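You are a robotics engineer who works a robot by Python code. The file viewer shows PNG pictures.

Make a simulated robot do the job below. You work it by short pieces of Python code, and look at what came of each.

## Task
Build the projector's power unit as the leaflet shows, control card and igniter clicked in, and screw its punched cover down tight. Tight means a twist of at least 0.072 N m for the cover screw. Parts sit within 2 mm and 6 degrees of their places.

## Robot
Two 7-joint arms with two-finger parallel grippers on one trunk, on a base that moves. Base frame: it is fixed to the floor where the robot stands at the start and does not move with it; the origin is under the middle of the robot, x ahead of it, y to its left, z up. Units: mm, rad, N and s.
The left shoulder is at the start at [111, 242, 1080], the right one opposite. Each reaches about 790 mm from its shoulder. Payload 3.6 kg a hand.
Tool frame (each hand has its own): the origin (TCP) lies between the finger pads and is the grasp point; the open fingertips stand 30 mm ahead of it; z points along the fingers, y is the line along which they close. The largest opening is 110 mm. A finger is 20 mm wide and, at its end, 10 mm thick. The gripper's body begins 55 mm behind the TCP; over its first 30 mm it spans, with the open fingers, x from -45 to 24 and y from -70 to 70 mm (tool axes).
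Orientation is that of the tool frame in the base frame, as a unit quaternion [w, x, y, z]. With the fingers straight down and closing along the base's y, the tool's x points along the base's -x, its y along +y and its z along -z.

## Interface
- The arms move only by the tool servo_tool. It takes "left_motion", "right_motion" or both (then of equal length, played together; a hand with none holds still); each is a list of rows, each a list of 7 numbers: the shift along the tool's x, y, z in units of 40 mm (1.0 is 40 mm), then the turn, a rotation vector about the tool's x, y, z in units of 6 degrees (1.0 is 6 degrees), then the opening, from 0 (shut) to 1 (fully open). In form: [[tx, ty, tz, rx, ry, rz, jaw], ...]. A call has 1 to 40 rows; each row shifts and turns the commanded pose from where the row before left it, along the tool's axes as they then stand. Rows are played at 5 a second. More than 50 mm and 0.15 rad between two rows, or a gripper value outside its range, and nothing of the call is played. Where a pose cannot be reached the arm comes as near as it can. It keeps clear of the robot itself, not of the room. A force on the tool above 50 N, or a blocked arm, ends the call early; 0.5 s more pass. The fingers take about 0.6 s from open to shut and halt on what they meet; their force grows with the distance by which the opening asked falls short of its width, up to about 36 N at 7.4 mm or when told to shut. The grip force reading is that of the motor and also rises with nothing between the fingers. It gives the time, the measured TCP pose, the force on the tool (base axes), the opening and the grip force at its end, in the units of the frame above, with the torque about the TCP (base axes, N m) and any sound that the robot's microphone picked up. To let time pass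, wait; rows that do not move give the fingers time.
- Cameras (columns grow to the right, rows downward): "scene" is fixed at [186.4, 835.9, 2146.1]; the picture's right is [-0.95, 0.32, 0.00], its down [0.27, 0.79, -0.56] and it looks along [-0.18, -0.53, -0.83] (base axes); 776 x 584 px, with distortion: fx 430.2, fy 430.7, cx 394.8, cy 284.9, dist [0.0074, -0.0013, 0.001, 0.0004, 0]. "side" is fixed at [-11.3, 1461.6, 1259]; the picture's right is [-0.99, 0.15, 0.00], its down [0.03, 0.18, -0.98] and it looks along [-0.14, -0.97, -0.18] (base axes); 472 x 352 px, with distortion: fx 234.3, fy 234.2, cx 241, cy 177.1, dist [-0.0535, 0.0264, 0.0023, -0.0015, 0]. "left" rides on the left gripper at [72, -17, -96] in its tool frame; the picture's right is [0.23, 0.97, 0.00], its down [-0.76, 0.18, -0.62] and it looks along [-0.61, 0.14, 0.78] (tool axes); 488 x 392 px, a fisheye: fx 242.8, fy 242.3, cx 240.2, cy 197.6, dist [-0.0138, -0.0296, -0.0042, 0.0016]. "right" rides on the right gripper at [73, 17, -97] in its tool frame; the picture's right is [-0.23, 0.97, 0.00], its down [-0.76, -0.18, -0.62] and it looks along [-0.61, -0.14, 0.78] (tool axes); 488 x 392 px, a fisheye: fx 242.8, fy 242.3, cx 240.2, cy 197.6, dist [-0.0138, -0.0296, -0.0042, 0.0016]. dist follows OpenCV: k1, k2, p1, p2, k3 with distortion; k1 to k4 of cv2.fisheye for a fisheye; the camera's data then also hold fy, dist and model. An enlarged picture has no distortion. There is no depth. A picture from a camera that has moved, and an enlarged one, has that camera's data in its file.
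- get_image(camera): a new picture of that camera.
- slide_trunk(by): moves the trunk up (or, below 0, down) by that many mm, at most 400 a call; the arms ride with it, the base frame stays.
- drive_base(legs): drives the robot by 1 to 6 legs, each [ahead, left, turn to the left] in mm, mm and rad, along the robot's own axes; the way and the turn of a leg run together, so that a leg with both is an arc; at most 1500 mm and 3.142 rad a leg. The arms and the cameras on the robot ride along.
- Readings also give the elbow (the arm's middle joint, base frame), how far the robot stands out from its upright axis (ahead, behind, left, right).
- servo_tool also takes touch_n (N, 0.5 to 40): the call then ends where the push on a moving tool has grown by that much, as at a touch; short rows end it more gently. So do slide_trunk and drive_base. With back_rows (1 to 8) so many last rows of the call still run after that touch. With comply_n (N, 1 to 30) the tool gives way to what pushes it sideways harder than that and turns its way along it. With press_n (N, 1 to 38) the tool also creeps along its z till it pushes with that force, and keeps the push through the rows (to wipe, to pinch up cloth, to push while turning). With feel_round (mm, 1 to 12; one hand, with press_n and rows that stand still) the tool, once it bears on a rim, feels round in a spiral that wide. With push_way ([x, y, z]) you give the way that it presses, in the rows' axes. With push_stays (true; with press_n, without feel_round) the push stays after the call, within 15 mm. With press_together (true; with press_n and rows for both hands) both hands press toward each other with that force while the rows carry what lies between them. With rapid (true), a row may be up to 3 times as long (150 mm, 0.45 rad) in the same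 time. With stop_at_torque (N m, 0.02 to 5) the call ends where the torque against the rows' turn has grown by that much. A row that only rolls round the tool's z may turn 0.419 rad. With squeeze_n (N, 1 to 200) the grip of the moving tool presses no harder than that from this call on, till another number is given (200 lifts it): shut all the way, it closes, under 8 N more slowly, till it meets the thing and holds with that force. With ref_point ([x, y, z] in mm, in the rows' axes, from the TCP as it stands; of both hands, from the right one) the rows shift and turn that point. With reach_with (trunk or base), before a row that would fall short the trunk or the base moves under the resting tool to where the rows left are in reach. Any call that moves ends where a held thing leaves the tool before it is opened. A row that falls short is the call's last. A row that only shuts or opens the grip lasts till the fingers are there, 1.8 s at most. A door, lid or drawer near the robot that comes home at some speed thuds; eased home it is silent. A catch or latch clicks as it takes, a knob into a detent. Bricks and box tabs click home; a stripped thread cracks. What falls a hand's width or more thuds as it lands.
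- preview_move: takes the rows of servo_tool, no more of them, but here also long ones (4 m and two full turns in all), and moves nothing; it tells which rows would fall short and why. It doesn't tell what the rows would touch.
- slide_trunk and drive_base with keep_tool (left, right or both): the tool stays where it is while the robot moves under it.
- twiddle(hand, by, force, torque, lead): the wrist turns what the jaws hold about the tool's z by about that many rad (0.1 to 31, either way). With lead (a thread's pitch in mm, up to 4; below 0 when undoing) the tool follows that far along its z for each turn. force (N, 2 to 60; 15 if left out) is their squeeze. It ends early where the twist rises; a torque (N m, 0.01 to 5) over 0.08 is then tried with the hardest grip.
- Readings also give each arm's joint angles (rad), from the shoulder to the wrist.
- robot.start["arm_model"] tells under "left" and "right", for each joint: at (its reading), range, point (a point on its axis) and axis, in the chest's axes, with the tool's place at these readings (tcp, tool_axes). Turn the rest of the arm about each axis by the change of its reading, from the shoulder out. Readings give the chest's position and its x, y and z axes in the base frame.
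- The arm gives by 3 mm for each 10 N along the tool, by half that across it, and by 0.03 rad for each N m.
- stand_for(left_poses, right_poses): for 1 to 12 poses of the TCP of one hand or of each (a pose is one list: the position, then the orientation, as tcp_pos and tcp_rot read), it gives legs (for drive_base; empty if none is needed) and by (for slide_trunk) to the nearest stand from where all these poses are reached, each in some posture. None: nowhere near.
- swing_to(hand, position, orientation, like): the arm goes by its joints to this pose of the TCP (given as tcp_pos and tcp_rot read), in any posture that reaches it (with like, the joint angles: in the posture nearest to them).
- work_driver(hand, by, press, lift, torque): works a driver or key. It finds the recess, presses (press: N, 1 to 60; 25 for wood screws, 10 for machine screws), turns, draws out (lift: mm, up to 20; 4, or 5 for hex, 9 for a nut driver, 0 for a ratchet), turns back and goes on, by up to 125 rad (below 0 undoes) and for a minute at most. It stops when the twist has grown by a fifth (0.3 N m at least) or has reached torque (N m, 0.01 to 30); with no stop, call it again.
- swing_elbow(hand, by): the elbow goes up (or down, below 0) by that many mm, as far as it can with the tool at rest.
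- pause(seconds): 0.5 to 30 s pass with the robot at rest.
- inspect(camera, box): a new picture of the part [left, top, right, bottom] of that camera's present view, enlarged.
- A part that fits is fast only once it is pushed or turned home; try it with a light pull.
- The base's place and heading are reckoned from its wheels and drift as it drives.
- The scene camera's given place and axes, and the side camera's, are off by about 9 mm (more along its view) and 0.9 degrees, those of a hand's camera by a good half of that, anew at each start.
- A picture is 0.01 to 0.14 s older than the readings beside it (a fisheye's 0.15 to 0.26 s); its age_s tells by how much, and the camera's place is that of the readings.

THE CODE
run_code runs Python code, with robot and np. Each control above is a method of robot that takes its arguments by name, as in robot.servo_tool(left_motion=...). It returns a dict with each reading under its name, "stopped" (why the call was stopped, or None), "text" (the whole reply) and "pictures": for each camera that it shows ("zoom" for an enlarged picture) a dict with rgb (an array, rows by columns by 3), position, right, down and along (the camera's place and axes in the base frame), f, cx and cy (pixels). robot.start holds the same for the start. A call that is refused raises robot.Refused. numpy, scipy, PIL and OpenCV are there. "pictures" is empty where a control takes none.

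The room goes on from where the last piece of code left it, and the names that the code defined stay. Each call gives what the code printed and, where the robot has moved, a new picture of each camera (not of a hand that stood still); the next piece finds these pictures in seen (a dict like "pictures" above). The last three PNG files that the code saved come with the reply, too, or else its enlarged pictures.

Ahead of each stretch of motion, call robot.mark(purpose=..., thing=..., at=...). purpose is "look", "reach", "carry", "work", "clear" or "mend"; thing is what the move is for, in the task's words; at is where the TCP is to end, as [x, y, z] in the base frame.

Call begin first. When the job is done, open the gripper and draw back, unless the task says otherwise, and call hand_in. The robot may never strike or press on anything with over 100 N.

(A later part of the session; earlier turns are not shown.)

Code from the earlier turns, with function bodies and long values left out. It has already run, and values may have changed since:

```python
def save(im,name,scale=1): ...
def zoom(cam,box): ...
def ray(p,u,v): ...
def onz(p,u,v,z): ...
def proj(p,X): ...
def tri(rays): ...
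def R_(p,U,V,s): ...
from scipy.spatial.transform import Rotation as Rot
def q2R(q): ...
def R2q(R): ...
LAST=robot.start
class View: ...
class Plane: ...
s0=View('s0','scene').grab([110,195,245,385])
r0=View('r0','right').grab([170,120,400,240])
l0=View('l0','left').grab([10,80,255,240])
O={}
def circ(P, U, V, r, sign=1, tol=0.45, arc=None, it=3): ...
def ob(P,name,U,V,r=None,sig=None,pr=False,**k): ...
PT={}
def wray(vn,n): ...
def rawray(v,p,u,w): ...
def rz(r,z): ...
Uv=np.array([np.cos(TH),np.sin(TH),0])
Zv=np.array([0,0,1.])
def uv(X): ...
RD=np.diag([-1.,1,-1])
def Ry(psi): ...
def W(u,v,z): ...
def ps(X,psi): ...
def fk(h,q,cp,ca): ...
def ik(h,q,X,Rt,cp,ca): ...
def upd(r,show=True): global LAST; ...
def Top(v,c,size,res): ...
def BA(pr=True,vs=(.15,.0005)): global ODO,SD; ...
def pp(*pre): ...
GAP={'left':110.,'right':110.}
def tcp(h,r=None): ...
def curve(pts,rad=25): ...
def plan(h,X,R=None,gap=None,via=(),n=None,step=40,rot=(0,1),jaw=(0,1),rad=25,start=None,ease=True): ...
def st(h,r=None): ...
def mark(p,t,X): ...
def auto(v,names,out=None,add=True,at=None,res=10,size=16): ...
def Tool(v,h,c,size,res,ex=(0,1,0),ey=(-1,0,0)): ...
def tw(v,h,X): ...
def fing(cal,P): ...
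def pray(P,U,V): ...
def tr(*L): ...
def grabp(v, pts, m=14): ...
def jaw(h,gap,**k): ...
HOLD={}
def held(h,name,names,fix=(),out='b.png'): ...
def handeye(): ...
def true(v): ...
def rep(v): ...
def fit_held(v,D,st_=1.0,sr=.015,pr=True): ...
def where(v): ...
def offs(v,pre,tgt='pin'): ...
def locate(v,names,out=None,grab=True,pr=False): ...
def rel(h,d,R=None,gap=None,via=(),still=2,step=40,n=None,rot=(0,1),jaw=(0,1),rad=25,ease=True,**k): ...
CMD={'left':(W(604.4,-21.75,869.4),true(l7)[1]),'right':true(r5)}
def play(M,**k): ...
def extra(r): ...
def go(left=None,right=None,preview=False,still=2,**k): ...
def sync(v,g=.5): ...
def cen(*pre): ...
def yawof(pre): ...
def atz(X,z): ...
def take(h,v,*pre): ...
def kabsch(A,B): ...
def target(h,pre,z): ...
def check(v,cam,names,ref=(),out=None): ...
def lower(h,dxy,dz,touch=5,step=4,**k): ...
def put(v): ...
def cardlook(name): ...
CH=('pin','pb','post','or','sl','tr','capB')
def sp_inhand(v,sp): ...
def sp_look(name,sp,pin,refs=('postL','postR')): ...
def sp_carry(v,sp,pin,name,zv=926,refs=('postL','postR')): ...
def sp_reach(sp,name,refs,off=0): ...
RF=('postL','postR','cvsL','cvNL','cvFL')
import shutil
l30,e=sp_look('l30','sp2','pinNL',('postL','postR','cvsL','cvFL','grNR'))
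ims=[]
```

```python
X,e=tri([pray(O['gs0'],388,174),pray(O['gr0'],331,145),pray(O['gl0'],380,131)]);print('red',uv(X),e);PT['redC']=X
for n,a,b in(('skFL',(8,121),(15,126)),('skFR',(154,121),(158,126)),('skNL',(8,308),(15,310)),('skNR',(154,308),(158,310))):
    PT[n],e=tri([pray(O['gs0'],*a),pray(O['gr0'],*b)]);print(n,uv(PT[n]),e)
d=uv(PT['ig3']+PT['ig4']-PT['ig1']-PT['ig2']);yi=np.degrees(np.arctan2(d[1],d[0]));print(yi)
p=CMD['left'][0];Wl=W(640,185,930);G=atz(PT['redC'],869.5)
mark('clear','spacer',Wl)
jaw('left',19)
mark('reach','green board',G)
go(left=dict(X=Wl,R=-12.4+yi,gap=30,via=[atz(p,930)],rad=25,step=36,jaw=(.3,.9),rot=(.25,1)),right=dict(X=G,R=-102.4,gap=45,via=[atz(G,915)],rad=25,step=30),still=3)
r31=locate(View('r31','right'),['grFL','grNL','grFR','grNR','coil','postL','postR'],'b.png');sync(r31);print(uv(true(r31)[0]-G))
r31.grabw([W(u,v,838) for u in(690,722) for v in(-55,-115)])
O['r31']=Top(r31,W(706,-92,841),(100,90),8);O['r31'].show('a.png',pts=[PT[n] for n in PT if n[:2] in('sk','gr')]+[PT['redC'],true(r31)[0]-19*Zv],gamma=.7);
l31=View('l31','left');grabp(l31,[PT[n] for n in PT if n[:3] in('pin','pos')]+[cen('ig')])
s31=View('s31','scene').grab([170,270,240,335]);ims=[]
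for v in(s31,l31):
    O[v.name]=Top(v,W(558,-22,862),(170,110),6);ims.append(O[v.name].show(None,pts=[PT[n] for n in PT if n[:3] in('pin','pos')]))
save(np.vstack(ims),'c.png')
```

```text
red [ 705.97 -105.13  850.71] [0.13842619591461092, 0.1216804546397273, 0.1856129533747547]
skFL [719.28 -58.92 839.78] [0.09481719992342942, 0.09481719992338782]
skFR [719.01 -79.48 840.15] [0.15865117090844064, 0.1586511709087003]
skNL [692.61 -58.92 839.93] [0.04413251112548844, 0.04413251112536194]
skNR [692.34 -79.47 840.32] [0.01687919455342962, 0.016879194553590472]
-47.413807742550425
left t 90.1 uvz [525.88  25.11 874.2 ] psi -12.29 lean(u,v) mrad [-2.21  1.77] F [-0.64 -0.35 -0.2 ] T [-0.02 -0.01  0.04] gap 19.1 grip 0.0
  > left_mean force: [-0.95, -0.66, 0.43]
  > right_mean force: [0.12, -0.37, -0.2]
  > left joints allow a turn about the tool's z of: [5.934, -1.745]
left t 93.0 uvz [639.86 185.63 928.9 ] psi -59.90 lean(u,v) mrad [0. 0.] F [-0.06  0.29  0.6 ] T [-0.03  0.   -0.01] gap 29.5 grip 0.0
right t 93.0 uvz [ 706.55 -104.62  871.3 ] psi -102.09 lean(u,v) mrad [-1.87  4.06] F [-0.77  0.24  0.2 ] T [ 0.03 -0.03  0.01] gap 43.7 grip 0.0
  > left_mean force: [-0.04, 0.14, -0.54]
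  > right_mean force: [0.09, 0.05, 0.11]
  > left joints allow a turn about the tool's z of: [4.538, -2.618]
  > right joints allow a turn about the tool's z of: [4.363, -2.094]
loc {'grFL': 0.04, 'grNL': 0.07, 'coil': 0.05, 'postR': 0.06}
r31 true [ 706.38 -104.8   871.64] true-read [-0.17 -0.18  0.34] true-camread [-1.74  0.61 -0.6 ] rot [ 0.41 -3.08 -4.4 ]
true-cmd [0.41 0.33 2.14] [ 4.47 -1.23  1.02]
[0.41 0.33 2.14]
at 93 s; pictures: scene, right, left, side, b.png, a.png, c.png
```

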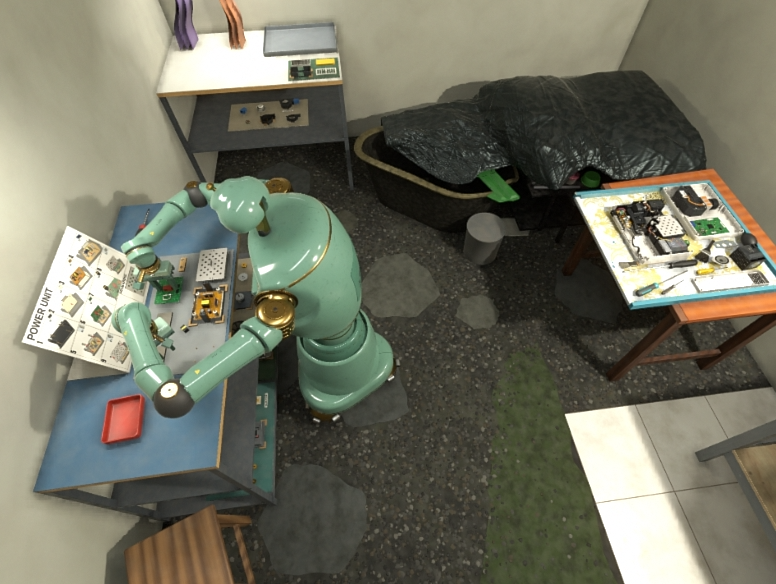

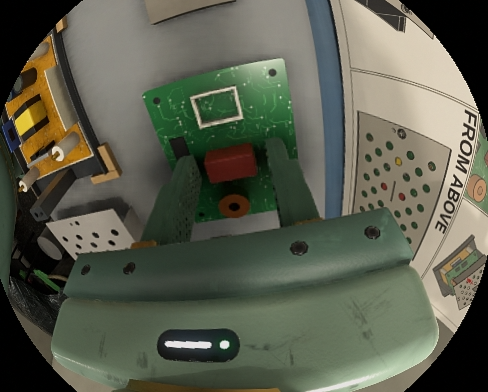

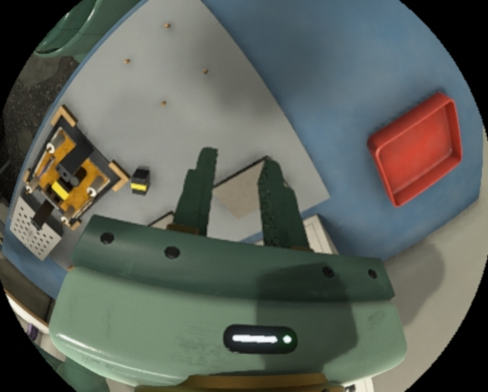

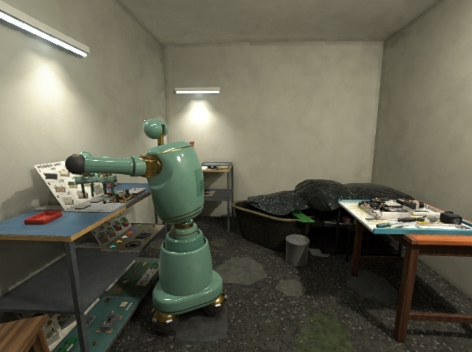

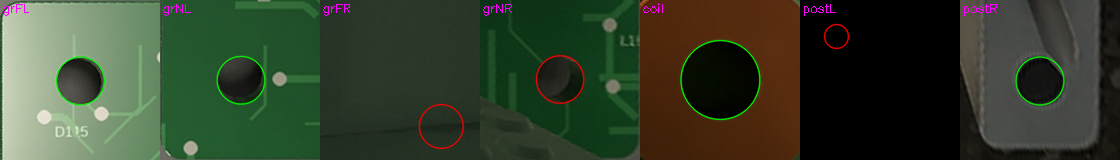

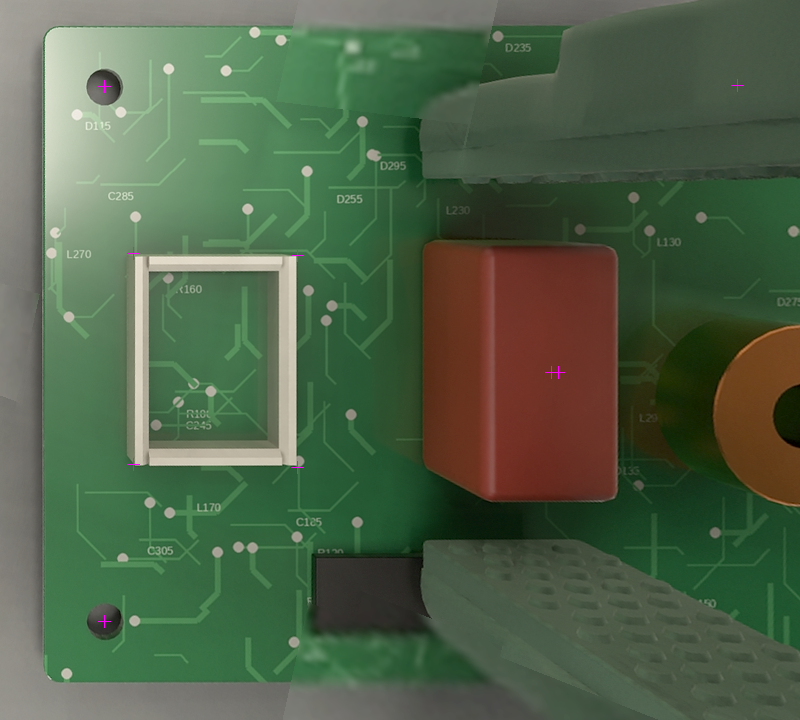

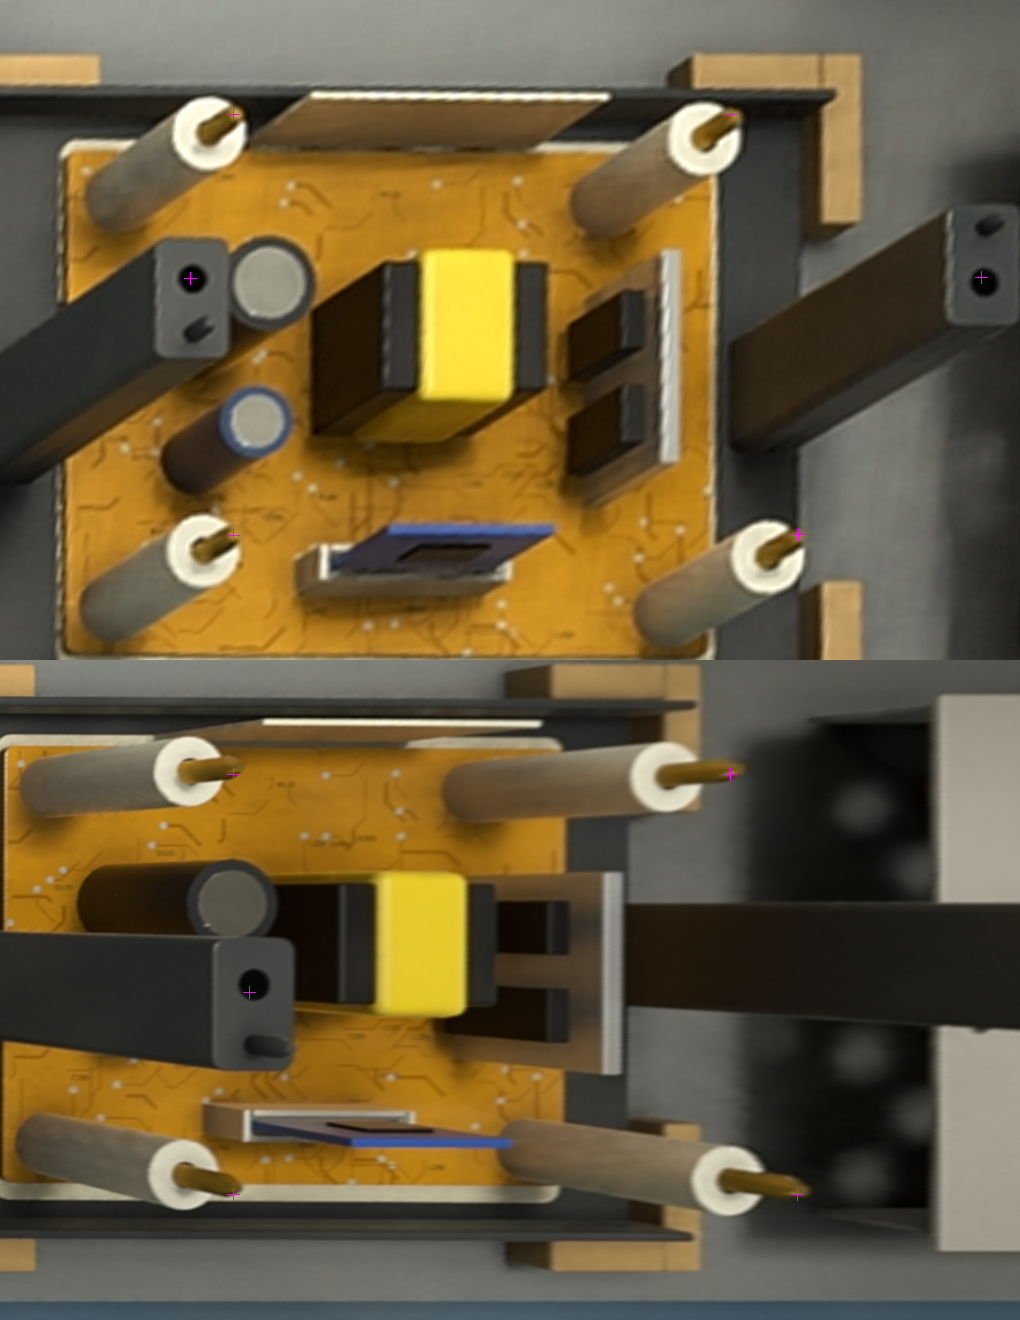

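```python
def chassis(s,ch=CH):
    D=auto(s,['postL','postR'],add=False);o,R=s.pose()
    N=[rz((o,R@D[n]),PT[n][2]) for n in('postL','postR')];A=[PT['postL'],PT['postR']]
    a,b=np.mean(A,0),np.mean(N,0)-W(.03,.05,0);da,db=A[0]-A[1],N[0]-N[1];th=np.arctan2(da[0]*db[1]-da[1]*db[0],da@db);Rz=Rot.from_euler('z',th).as_matrix()
    for n in PT:
        if n.startswith(ch): PT[n]=b+Rz@(PT[n]-a)
    print('chassis moved',uv(b-a),th*1e3)
chassis(s31)
take('right',r31,'gr','sk','redC','coil')
jaw('right',0,squeeze_n=28);assert 25<LAST['right_finger_gap']<33
def inhand(h,name,nm,out=None):
    v=View(name,h);Wd=where(v);grabp(v,[Wd[n] for n in nm]);D=auto(v,nm,out,add=False,at=[Wd[n] for n in nm]);fit_held(v,D);return v
inhand('right','r32',['grFL','grNL','coil'])
T,RT=target('right','gr',871);p=CMD['right'][0];print(uv(T),Rot.from_matrix(RT@RD.T).as_euler('ZYX',degrees=True))
mark('carry','green board',T-15*Zv)
go(right=dict(X=T,R=RT,via=[atz(p,942),atz(T,942)],rad=20,step=28,rot=(.2,.7)),still=3)
r33=View('r33','right');Wd=where(r33);nm=['grFL','grNL','coil'];grabp(r33,[Wd[n] for n in nm]+[PT['postL']]);fit_held(r33,auto(r33,nm,'a.png',add=False,at=[Wd[n] for n in nm]))
locate(r33,['postL','postR','cvFL','cvNL','cvsL'],'b.png');sync(r33);e,yaw=offs(r33,'gr')
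check(r33,'scene',['grFL','grNL','grNR','grFR','coil'],['postL'],'c.png');
```

```text
s31 postL d(u,v) 0.07 -0.12 r 2.29 e 0.52 c 0.94 
s31 postR d(u,v) -0.65 -0.30 r 2.25 e 0.56 c 0.93 
chassis moved [-0.32 -0.26  0.  ] -5.53628064991753
right t 94.0 uvz [ 706.62 -104.5   871.2 ] psi -102.09 lean(u,v) mrad [-1.87  4.06] F [ 1.16 -0.15  2.1 ] T [ 0.01 -0.05  0.01] gap 29.3 grip 24.7
  > left_mean force: [0.07, -0.01, 0.02]
  > right_mean force: [-0.06, -0.12, 0.85]
  > right joints allow a turn about the tool's z of: [4.363, -2.094]
r32 grFL d(u,v) 0.17 0.01 r 2.38 e 0.09 c 0.90 
r32 grNL d(u,v) 0.25 -0.23 r 2.38 e 0.19 c 0.70 
r32 coil d(u,v) 0.49 -0.22 r 3.95 e 0.14 c 0.97 
slip [-0.1   0.38 -0.  ] [ 0.57 -3.17 -3.59] res 0.009865690451189124
[558.67 -24.99 907.81] [-102.88    0.45    0.12]
right t 97.5 uvz [557.67 -24.52 909.8 ] psi -102.59 lean(u,v) mrad [ 1.61 11.56] F [ 0.74 -0.55 -1.4 ] T [0.01 0.   0.07] gap 29.3 grip 24.7
  > left_mean force: [0.29, -0.03, -0.19]
  > right_mean force: [0.19, 0.11, -0.85]
  > right joints allow a turn about the tool's z of: [3.84, -2.618]
r33 grFL d(u,v) 0.01 -0.04 r 2.39 e 0.11 c 0.82 
r33 grNL d(u,v) -0.01 -0.02 r 2.39 e 0.10 c 0.80 
r33 coil d(u,v) 0.00 0.00 r 3.94 e 0.12 c 0.98 
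slip [-0.03  0.    0.01] [0.37 1.04 0.32] res 0.0025388957378105204
loc {'postL': 0.01, 'postR': 0.01}
r33 true [558.32 -25.66 909.04] true-read [ 0.64 -1.14 -0.76] true-camread [-0.98 -0.59  0.3 ] rot [-1.45  1.3  -3.72]
true-cmd [-0.36 -0.67  1.23] [2.27 1.74 1.32]
FL [-0.54 -0.59 10.41]
FR [-0.34 -0.56 10.13]
NL [-0.42 -0.72 10.54]
NR [-0.42 -0.56 10.24]
mean [-0.43 -0.61 10.33] yaw mrad 1.002892649699763
sxr33 grFL d(u,v) 0.21 -0.33 r 2.33 e 0.80 c 0.45 BAD
sxr33 grNL d(u,v) -0.10 -0.17 r 2.24 e 0.59 c 0.91 
sxr33 grNR d(u,v) 1.72 -2.52 r 2.27 e 1.67 c 0.42 BAD
sxr33 grFR d(u,v) 4.60 -2.81 r 1.87 e 0.74 c 0.44 BAD
sxr33 coil d(u,v) -0.18 0.93 r 4.01 e 2.76 c 0.56 BAD
sxr33 postL d(u,v) -0.15 -0.07 r 2.24 e 0.64 c 0.93
at 98 s; pictures: scene, right, side, a.png, b.png, c.png
```

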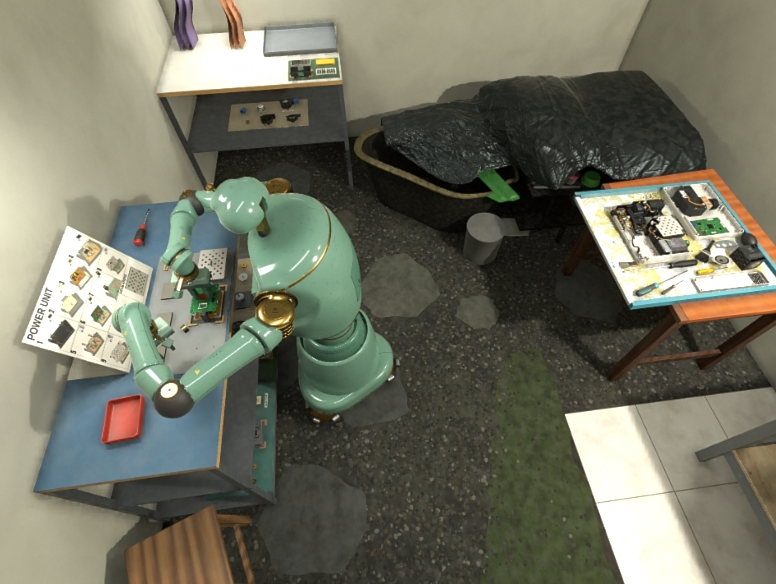

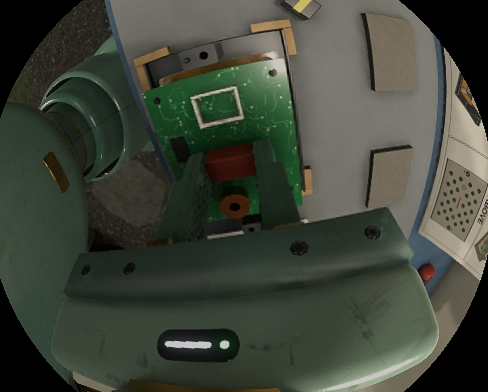

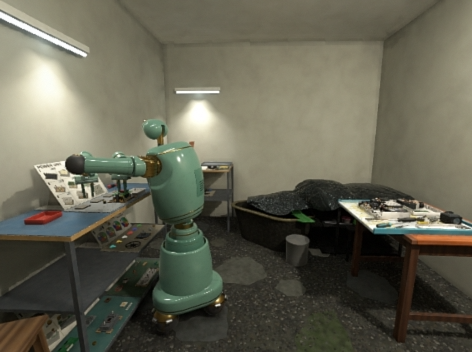

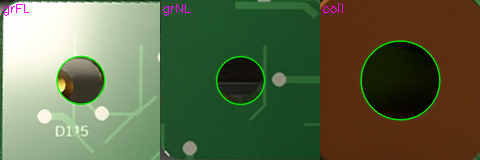

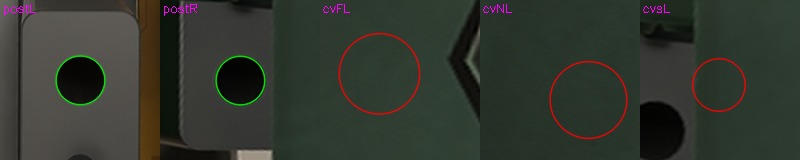

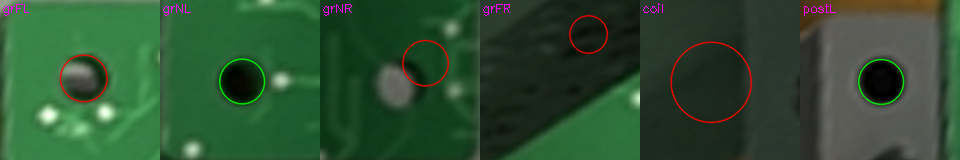

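```python
lower('right',-e*.9,17.4,touch=6,step=3)
r34=locate(View('r34','right'),['postL','postR']);sync(r34,0);e,yaw=offs(r34,'gr')
grabp(r34,list(where(r34).values()))
Top(r34,W(558,-20,856),(160,110),6).show('a.png',pts=list(where(r34).values()));
```

```text
right t 99.3 uvz [559.2  -24.49 892.8 ] psi -102.59 lean(u,v) mrad [0.65 7.18] F [ 1.51 -0.8   2.  ] T [-0.11  0.06  0.  ] gap 29.3 grip 24.7
  > left_mean force: [0.21, -0.13, 0.06]
  > right_mean force: [-0.13, 0.09, 1.37]
  > right joints allow a turn about the tool's z of: [3.84, -2.618]
locate: too few r34 postL d(u,v) 0.41 -0.95 r 2.43 e 0.09 c 0.98 
r34 postR d(u,v) 1.30 0.59 r 2.57 e 1.25 c 0.19 BAD

true-cmd [ 0.39 -0.58  2.1 ] [-2.15  1.18 -0.03]
FL [ 0.44 -0.43 -5.68]
FR [ 0.58 -0.4  -5.68]
NL [ 0.56 -0.51 -5.52]
NR [ 0.49 -0.35 -5.52]
mean [ 0.52 -0.42 -5.6 ] yaw mrad 0.3119574215036624
at 99 s; pictures: scene, right, side, a.png
```

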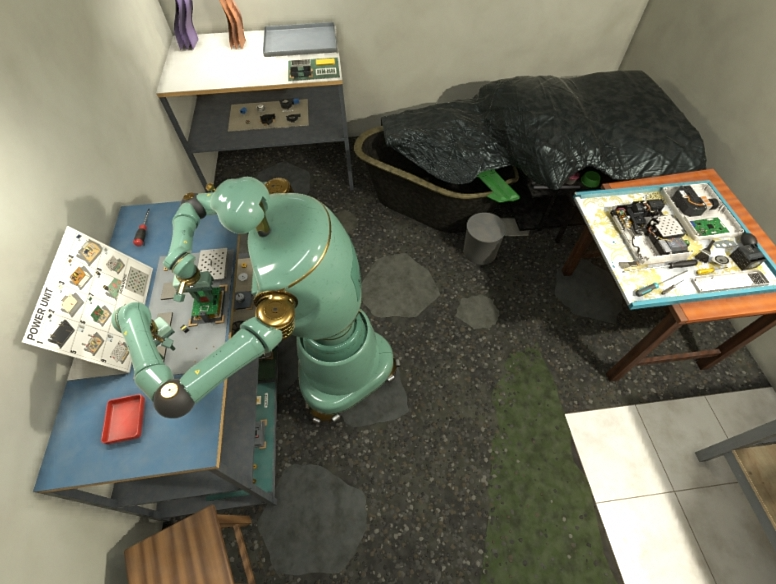

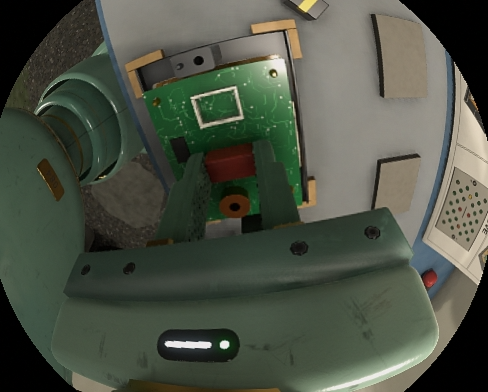

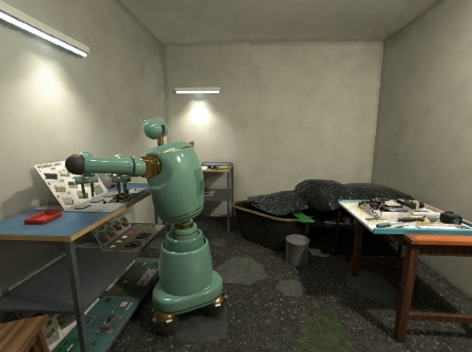

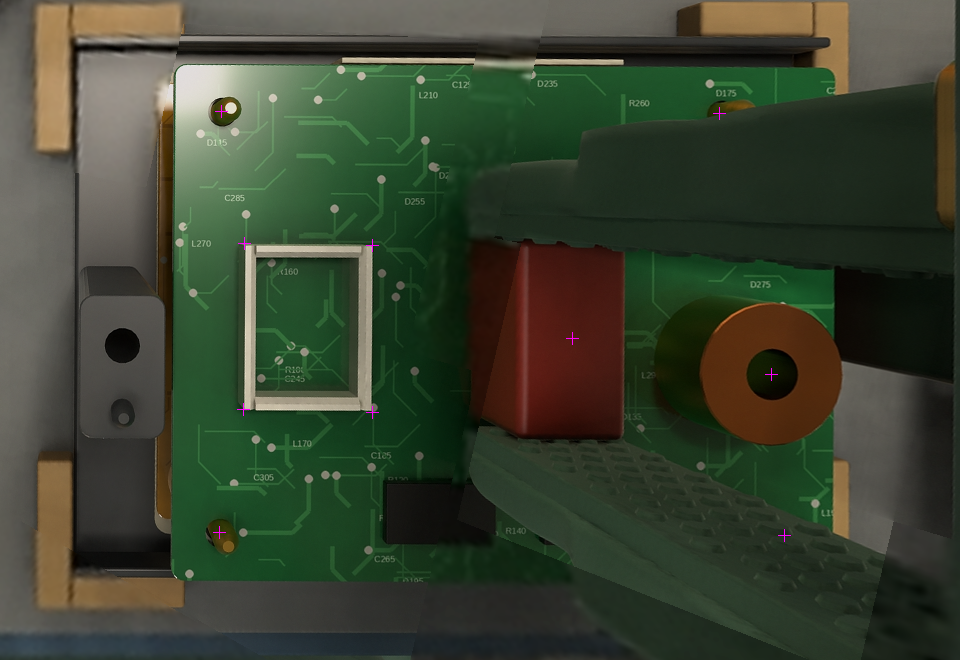

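```python
def go2(first,a,second,b,delay,still=3,**k):
    A=plan(first,**a,start=CMD[first]);B=plan(second,**b,start=CMD[second])
    z=lambda g,n:np.tile(np.r_[np.zeros(6),g],(n,1))
    B=np.vstack([z(GAP[second]/110,delay),B]);n=max(len(A),len(B))+still
    return play({first:np.vstack([A,z(A[-1,6],n-len(A))]),second:np.vstack([B,z(B[-1,6],n-len(B))])},**k)
put(r34);CH=CH+('gr','sk','redC','coil')
p=CMD['right'][0];Wr=W(558,-225,935);G=atz(cen('ig'),864.5)
mark('clear','green board',Wr)
jaw('right',39)
mark('reach','igniter',G)
go2('right',dict(X=Wr,R=-102.4,gap=18,via=[atz(p,935)],rad=20,step=36,jaw=(.4,1)),'left',dict(X=G,R=-12.4+yi,via=[atz(G,915)],rad=30,step=28),5)
l35=View('l35','left');s35=View('s35','scene').grab([170,270,240,335])
r35=locate(View('r35','right'),['cvFL','cvNL','cvsL','cvF3','cvN3','postR']);sync(r35)
locate(l35,['postL','postR','coil'],'b.png');sync(l35);print(uv(true(l35)[0]-G))
grabp(l35,[cen('ig'),cen('sk')],m=30)
O['l35']=Top(l35,W(590,35,850),(130,120),7);O['l35'].show('a.png',pts=[PT[n] for n in PT if n[:2] in('sk','ig','pi')]+[true(l35)[0]-21.5*Zv],gamma=.7);
```

```text
right t 99.9 uvz [559.75 -24.17 892.2 ] psi -102.59 lean(u,v) mrad [-0.6   5.63] F [ 0.47  0.21 -0.5 ] T [-0.03  0.    0.  ] gap 39.3 grip 0.0
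  > left_mean force: [0.34, 0.31, -0.02]
  > right_mean force: [0.33, -0.14, 0.57]
  > right joints allow a turn about the tool's z of: [3.84, -2.618]
right t 103.4 uvz [ 556.7  -225.01  937.3 ] psi -102.34 lean(u,v) mrad [ 0.31 -2.81] F [-1.49 -0.22 -0.2 ] T [ 0.02 -0.01  0.  ] gap 19.5 grip 0.0
left t 103.4 uvz [627.37  66.88 866.9 ] psi -59.75 lean(u,v) mrad [-3.11 -3.22] F [-1.34  2.37  7.8 ] T [-0.07  0.17 -0.06] gap 29.5 grip 0.1
  > left_mean force: [-1.39, 1.54, 6.8]
  > right_mean force: [0.11, 0.31, -0.34]
  > left joints allow a turn about the tool's z of: [4.712, -2.443]
  > right joints allow a turn about the tool's z of: [4.363, -2.094]
loc {'cvFL': 0.05, 'cvNL': 0.05, 'cvsL': 0.01, 'cvF3': 0.04, 'cvN3': 0.01}
r35 true [ 556.76 -224.22  938.  ] true-read [0.05 0.79 0.7 ] true-camread [-0.72 -0.03  0.3 ] rot [ 0.55 -0.04 -1.8 ]
true-cmd [-1.24  0.78  3.  ] [-2.26 -0.34 -0.76]
loc {'postL': 0.04, 'postR': 0.1, 'coil': 0.76}
l35 true [627.73  65.88 866.45] true-read [ 0.36 -1.   -0.45] true-camread [-0.63  0.36 -0.4 ] rot [-0.2  -2.51  0.9 ]
true-cmd [ 0.32 -1.18  1.95] [-3.42  0.6   2.08]
[ 0.32 -1.18  1.95]
at 103 s; pictures: scene, right, left, side, b.png, a.png
```

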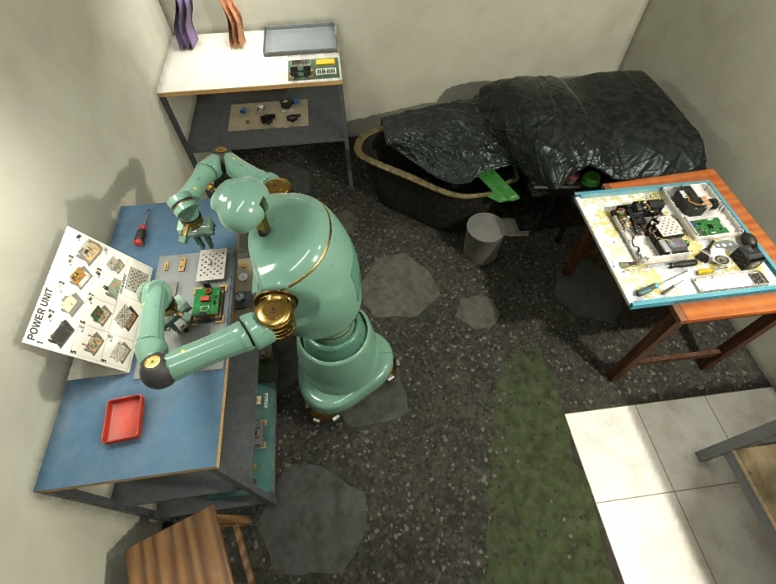

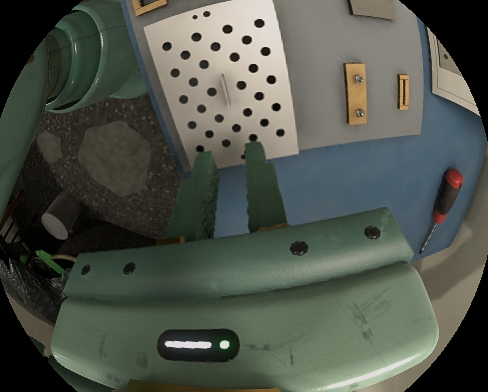

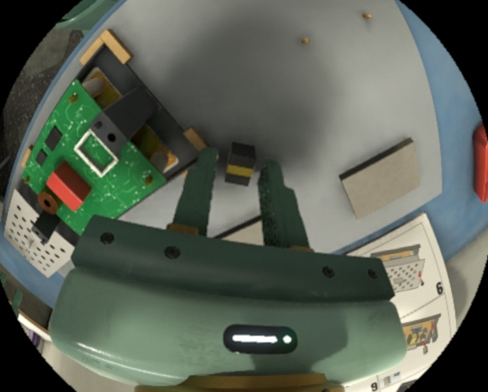

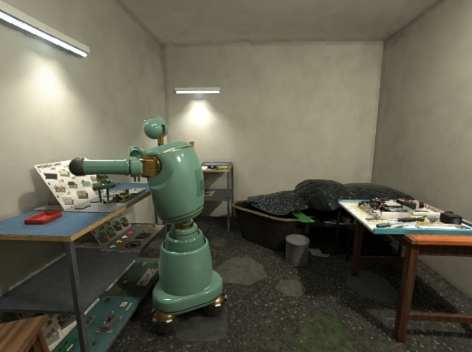

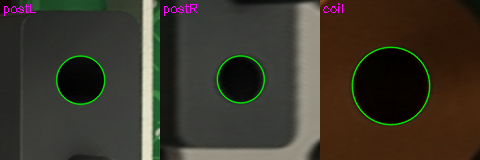

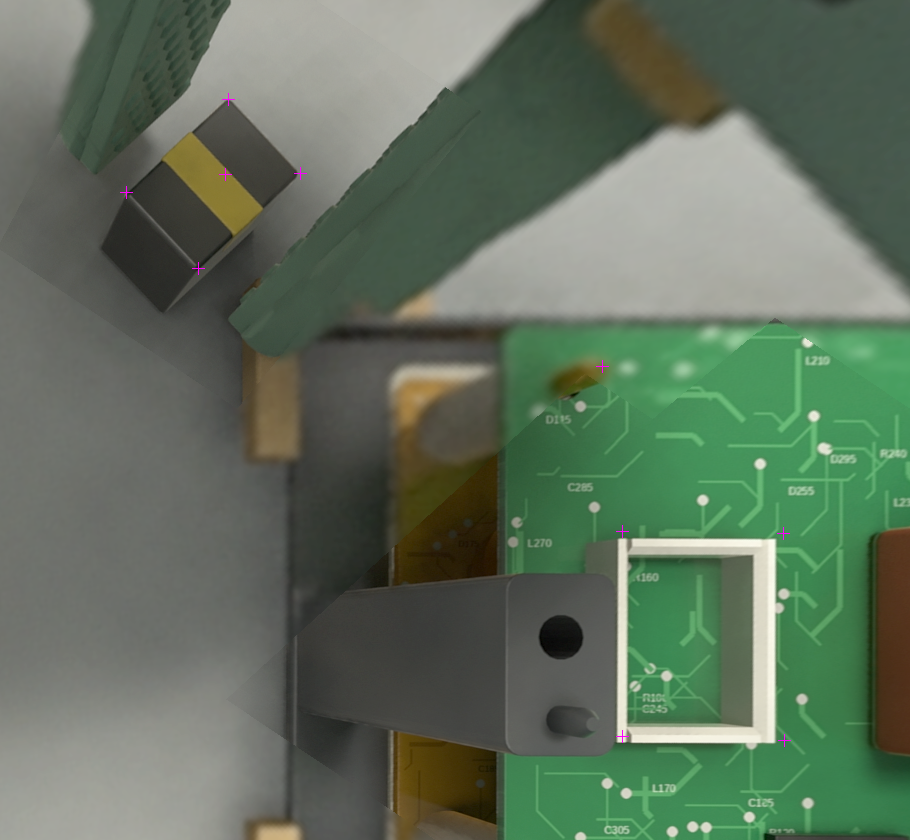

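```python
CMD['left']=(G.copy(),CMD['left'][1])
go(left=dict(X=G+2.2*Zv,gap=20),still=0)
jaw('left',0,squeeze_n=30);assert 13<LAST['left_finger_gap']<18
l36=locate(View('l36','left'),['postL','postR']);sync(l36);grabp(l36,[cen('ig')])
chassis(s35)
O['s35']=Top(s35,cen('sk'),(50,50),10);O['l36']=Top(l36,cen('ig'),(50,50),10)
save(np.hstack([O['s35'].show(None,pts=[PT[n] for n in PT if n[:2]=='sk']),O['l36'].show(None,pts=[PT[n] for n in PT if n[:2]=='ig'],gamma=.7)]),'b.png')
take('left',l36,'ig');print(HOLD['left'])
p=CMD['left'][0];c=np.mean(list(HOLD['left'].values()),0);c[1]=0;PS=-12.4+np.degrees(np.arctan2(-(PT['postL']-PT['postR'])@Uv,130));print(PS)
T=cen('sk')+(18+7)*Zv-Ry(PS)@c
mark('carry','igniter',T-12*Zv)
go(left=dict(X=T,R=PS,via=[atz(p,934),atz(T,934)],rad=18,step=24,rot=(.25,.9)),still=3)
l37=locate(View('l37','left'),['postL','postR','coil']);sync(l37);grabp(l37,[cen('sk')]+list(where(l37).values()),m=30)
s37=grabp(View('s37','scene'),[cen('sk')]);ims=[];Wd=list(where(l37).values())
for v in(l37,s37):
    O[v.name]=Top(v,cen('sk')+5*Uv,(50,56),11);ims.append(O[v.name].show(None,pts=[PT[n] for n in PT if n[:2]=='sk']+Wd+[x-18*Zv for x in Wd],gamma=.6))
save(np.hstack(ims),'a.png');print(uv(np.mean(Wd,0)-cen('sk')))
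```

```text
left t 104.4 uvz [628.85  65.77 865.7 ] psi -60.00 lean(u,v) mrad [-1.3   2.51] F [ 0.39  0.09 -1.  ] T [0.01 0.   0.03] gap 19.7 grip 0.2
  > left joints allow a turn about the tool's z of: [4.712, -2.443]
left t 105.2 uvz [628.74  65.34 865.8 ] psi -60.00 lean(u,v) mrad [-2.6   5.02] F [-0.22  0.05 -0.1 ] T [-0.04 -0.01 -0.01] gap 15.1 grip 24.3
  > left_mean force: [-0.02, 0.26, -0.13]
  > right_mean force: [0.16, 0.13, 0.02]
  > left joints allow a turn about the tool's z of: [4.712, -2.443]
loc {'postL': 0.0, 'postR': 0.0}
l36 true [627.71  65.73 865.65] true-read [-1.03  0.39 -0.15] true-camread [-0.67 -0.05  0.62] rot [-2.78 -3.71  1.59]
true-cmd [ 0.3  -1.33 -1.05] [ 3.95 -1.4  -2.72]
s35 postL d(u,v) 0.02 0.16 r 2.28 e 0.66 c 0.92 
s35 postR d(u,v) 0.04 0.02 r 2.24 e 0.71 c 0.93 
chassis moved [0.   0.04 0.  ] 0.18982266816871451
{'ig1': array([11.75,  8.46, 22.6 ]), 'ig2': array([11.48, -7.24, 22.55]), 'ig3': array([-9.07,  8.45, 22.59]), 'ig4': array([-9.5 , -7.16, 22.53])}
-12.644884139223826
left t 108.6 uvz [560.7    9.22 907.9 ] psi -12.63 lean(u,v) mrad [ 6.18 -1.35] F [ 0.13 -0.59 -1.2 ] T [-0.01  0.04  0.02] gap 15.1 grip 25.0
  > left_mean force: [0.22, -0.14, -0.31]
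  > right_mean force: [0.26, -0.02, -0.05]
  > left joints allow a turn about the tool's z of: [5.934, -1.745]
loc {'postL': 0.03, 'postR': 0.08, 'coil': 0.93}
l37 true [561.13   9.58 909.73] true-read [0.43 0.36 1.83] true-camread [-1.55 -0.45  0.9 ] rot [-0.94 -0.77  1.13]
true-cmd [ 0.73 -0.59  0.62] [-2.29 -6.95  1.39]
[ 0.89 -0.02 25.61]
at 109 s; pictures: scene, left, side, b.png, a.png
```

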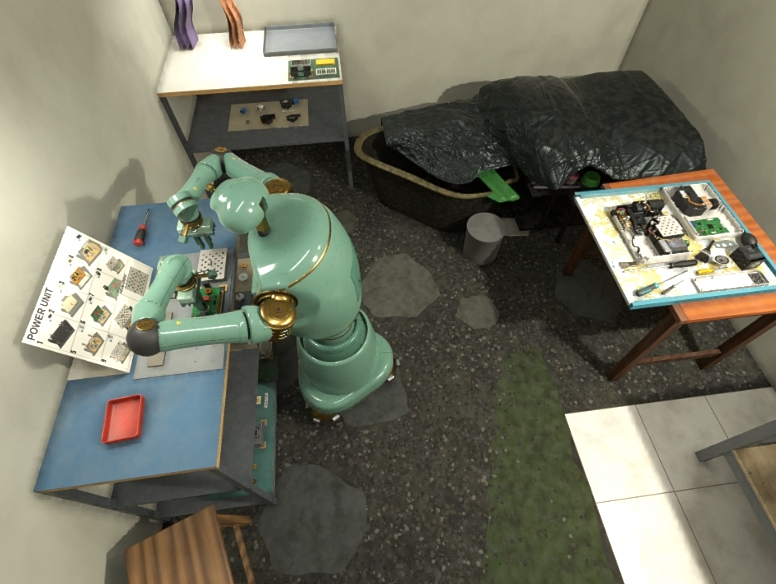

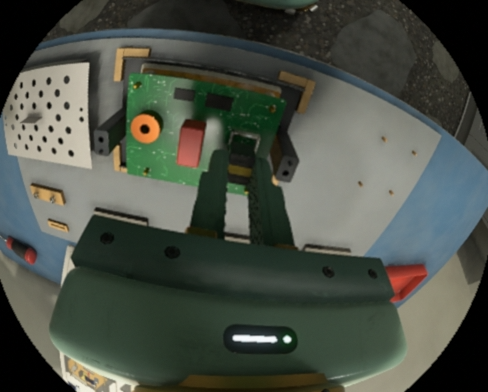

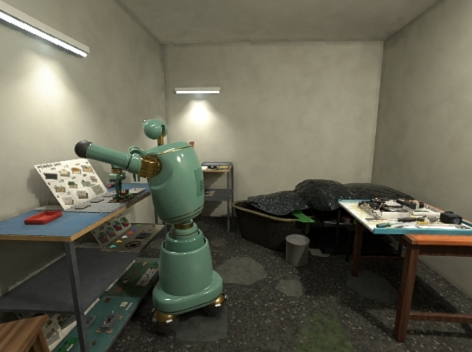

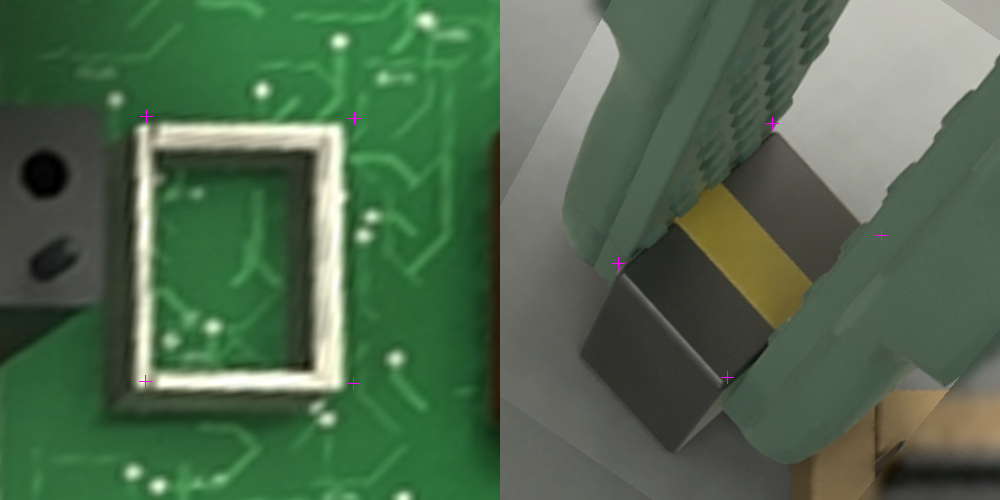

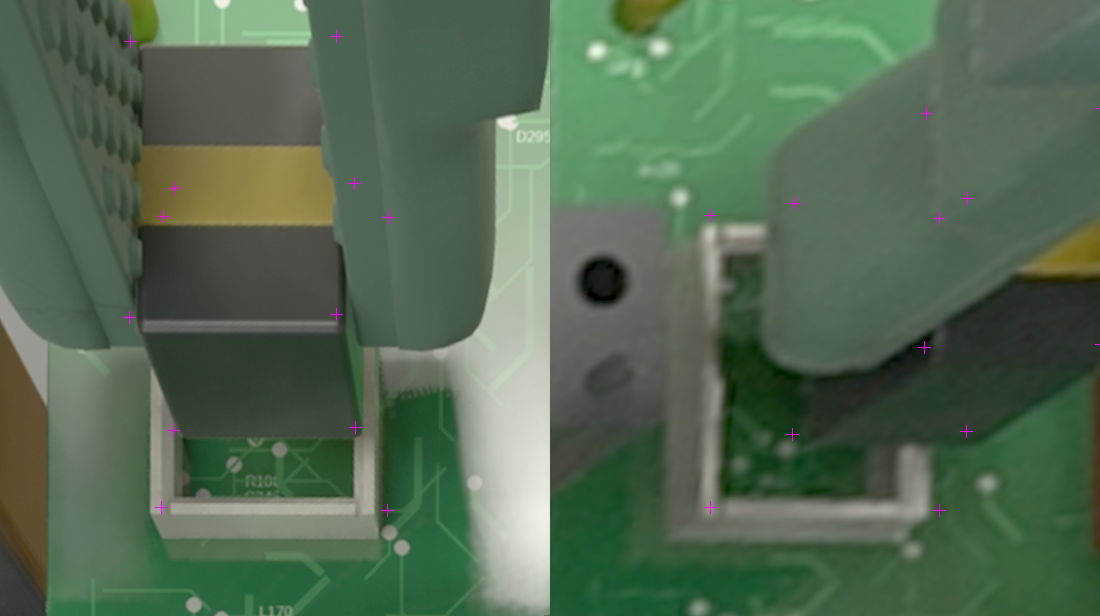

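```python
for n in PT:
    if n.startswith(('gr','sk','redC','coil')): PT[n]=PT[n]+W(-.5,.9,0)
HOLD['left']={n:X+[.6,-.65,0] for n,X in HOLD['left'].items()}
p,R=CMD['left'];d=W(-.8,1.5,0)
go(left=dict(X=p+d-11.3*Zv,R=Rot.from_euler('z',-.3,degrees=True).as_matrix()@R,via=[p+d-2.5*Zv],rad=1,step=2.5,ease=False,rot=(0,.3)),touch_n=4)
def iglook(name):
    v=locate(View(name,'left'),['postL','postR','coil']);sync(v,0);Wd=list(where(v).values());grabp(v,[cen('sk')],m=30);print('igniter',uv(np.mean(Wd,0)-cen('sk')))
    s=grabp(View('s'+name,'scene'),[cen('sk')]);ims=[]
    for w in(v,s):
        O[w.name]=Top(w,cen('sk'),(50,50),11);ims.append(O[w.name].show(None,pts=[PT[n] for n in PT if n[:2]=='sk']+Wd,gamma=.6))
    save(np.hstack(ims),'a.png');return v
l38=iglook('l38')
```

```text
left t 110.2 uvz [560.2  12.9 896.9] psi -12.63 lean(u,v) mrad [ 6.18 -1.35] F [ 0.67 -0.26  1.5 ] T [ 0.   -0.01  0.01] gap 15.1 grip 25.1
  > left_mean force: [0.29, -0.47, 1.48]
  > right_mean force: [-0.17, -0.32, 0.2]
  > left joints allow a turn about the tool's z of: [5.76, -1.745]
loc {'postL': 0.02, 'postR': 0.11, 'coil': 0.13}
l38 true [560.    11.32 897.44] true-read [-0.2  -1.58  0.54] true-camread [-0.86 -0.46 -0.49] rot [-1.36 -0.08  0.59]
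true-cmd [ 0.03 -0.06 -0.67] [-1.58 -2.78  5.39]
igniter [-0.36  0.17 13.32]
at 110 s; pictures: scene, left, side, a.png
```

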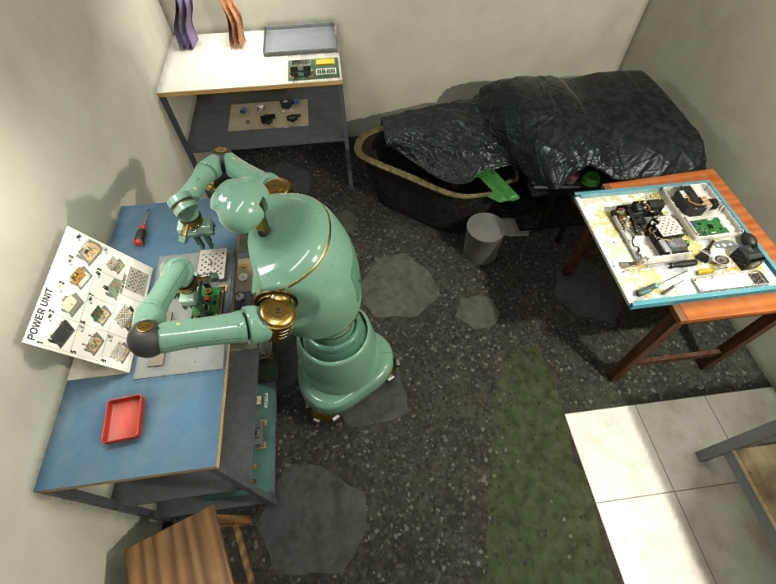

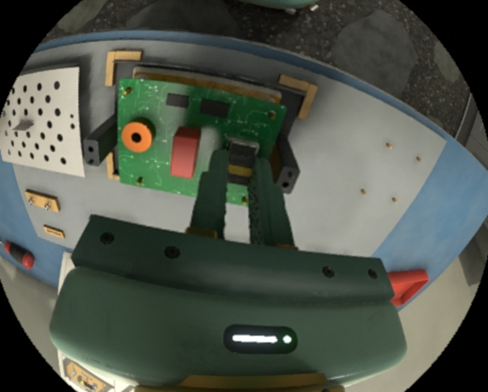

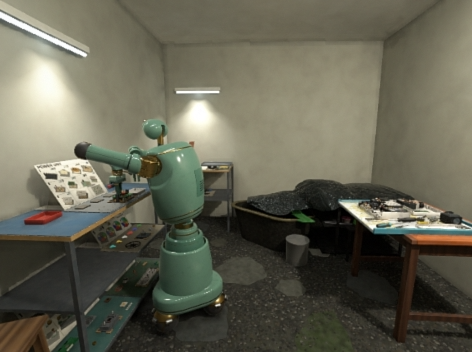

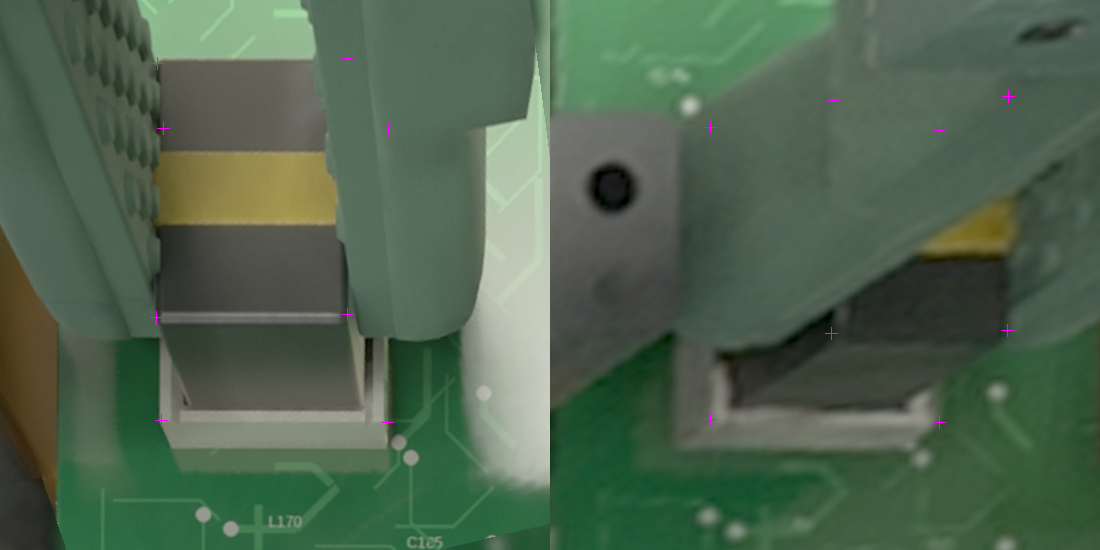

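```python
p=CMD['left'][0]
mark('work','igniter',p-2*Zv)
go(left=dict(X=p-7*Zv,step=1.4,ease=False),touch_n=22)
l39=iglook('l39')
```

```text
left t 112.0 uvz [560.51  11.02 895.7 ] psi -12.63 lean(u,v) mrad [ 6.18 -1.35] F [ 2.74  1.52 14.1 ] T [0.08 0.08 0.03] gap 15.1 grip 24.7
  > left_mean force: [1.7, 1.0, 15.1]
  > right_mean force: [0.34, 0.0, 0.05]
  > left joints allow a turn about the tool's z of: [5.76, -1.745]
  > heard: snap
loc {'postL': 0.03, 'postR': 0.14, 'coil': 0.2}
l39 true [560.39  11.18 896.25] true-read [-0.12  0.16  0.55] true-camread [0.49 0.63 0.62] rot [-1.61 -1.78 -0.03]
true-cmd [ 0.43 -0.2   5.13] [-1.83 -4.48  4.77]
igniter [ 0.07  0.02 12.12]
at 112 s; pictures: scene, side, a.png
```

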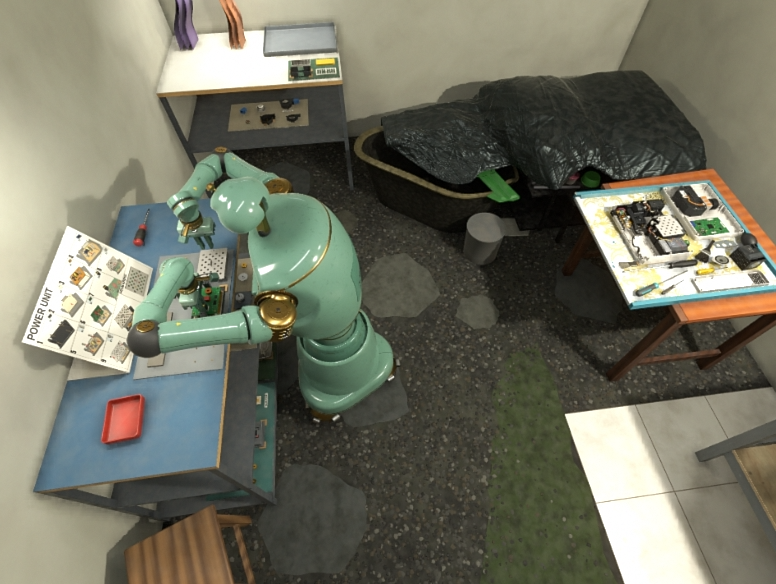

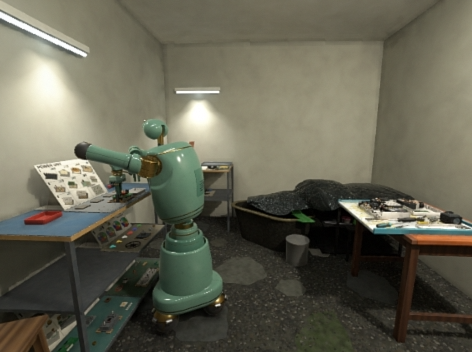

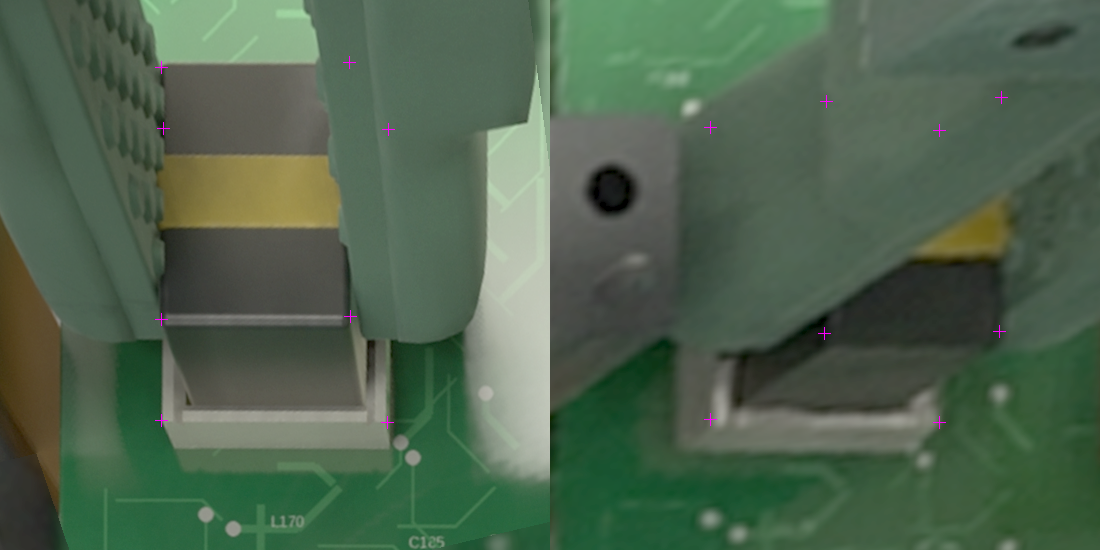

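```python
p=CMD['left'][0]
go(left=dict(X=p+7.6*Zv,step=3),touch_n=20)
l40=iglook('l40')
r35.grabw([W(u,v,850) for u in(540,580) for v in(-120,-260)])
O['r35']=Top(r35,W(558,-191,848.5),(170,120),6);O['r35'].show('b.png',pts=[PT[n] for n in PT if n[:2] in('cv','ct')]);pp('ct','cvs','cvp','post','scr','blk')
```

```text
left t 113.4 uvz [560.54  12.25 897.4 ] psi -12.63 lean(u,v) mrad [ 8.17 -1.14] F [ 1.82  0.09 -1.2 ] T [ 0.03 -0.05  0.02] gap 15.1 grip 24.6
  > left_mean force: [1.04, -0.45, -1.37]
  > right_mean force: [-0.11, -0.09, -0.27]
  > left joints allow a turn about the tool's z of: [5.934, -1.745]
loc {'postL': 0.05, 'postR': 0.1, 'coil': 0.38}
l40 true [560.21  11.26 897.65] true-read [-0.33 -1.    0.25] true-camread [-0.04  0.45 -0.33] rot [ 0.77  0.44 -1.17]
true-cmd [ 0.25 -0.12 -1.07] [ 0.76 -4.26  3.63]
igniter [-0.11  0.16 13.53]
blkFL [ 685.6  -187.21  832.3 ] [0.55 0.44 0.45]
blkFR [ 685.67 -249.03  832.3 ] [0.6  0.46 0.45]
blkNL [ 666.03 -187.13  832.3 ] [0.54 0.44 0.45]
blkNR [ 665.98 -249.17  832.29] [0.59 0.45 0.45]
ctL [ 558.66 -178.34  862.78] [0.52 0.45 0.58]
ctR [ 558.73 -204.4   862.78] [0.54 0.47 0.58]
cvpL [ 549.84 -126.23  848.16] [0.43 0.36 0.36]
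cvpR [ 567.93 -256.18  848.16] [0.54 0.39 0.37]
cvsL [ 558.87 -126.21  848.17] [0.43 0.36 0.36]
cvsR [ 558.92 -256.19  848.16] [0.53 0.38 0.36]
postL [559.06  41.94 879.16] [0.38 0.36 0.35]
postR [558.51 -88.14 879.14] [0.4  0.36 0.35]
scr1 [ 675.77 -200.99  838.17] [0.56 0.46 0.49]
scr2 [ 675.75 -235.11  838.17] [0.59 0.47 0.49]
at 113 s; pictures: scene, side, a.png, b.png
```

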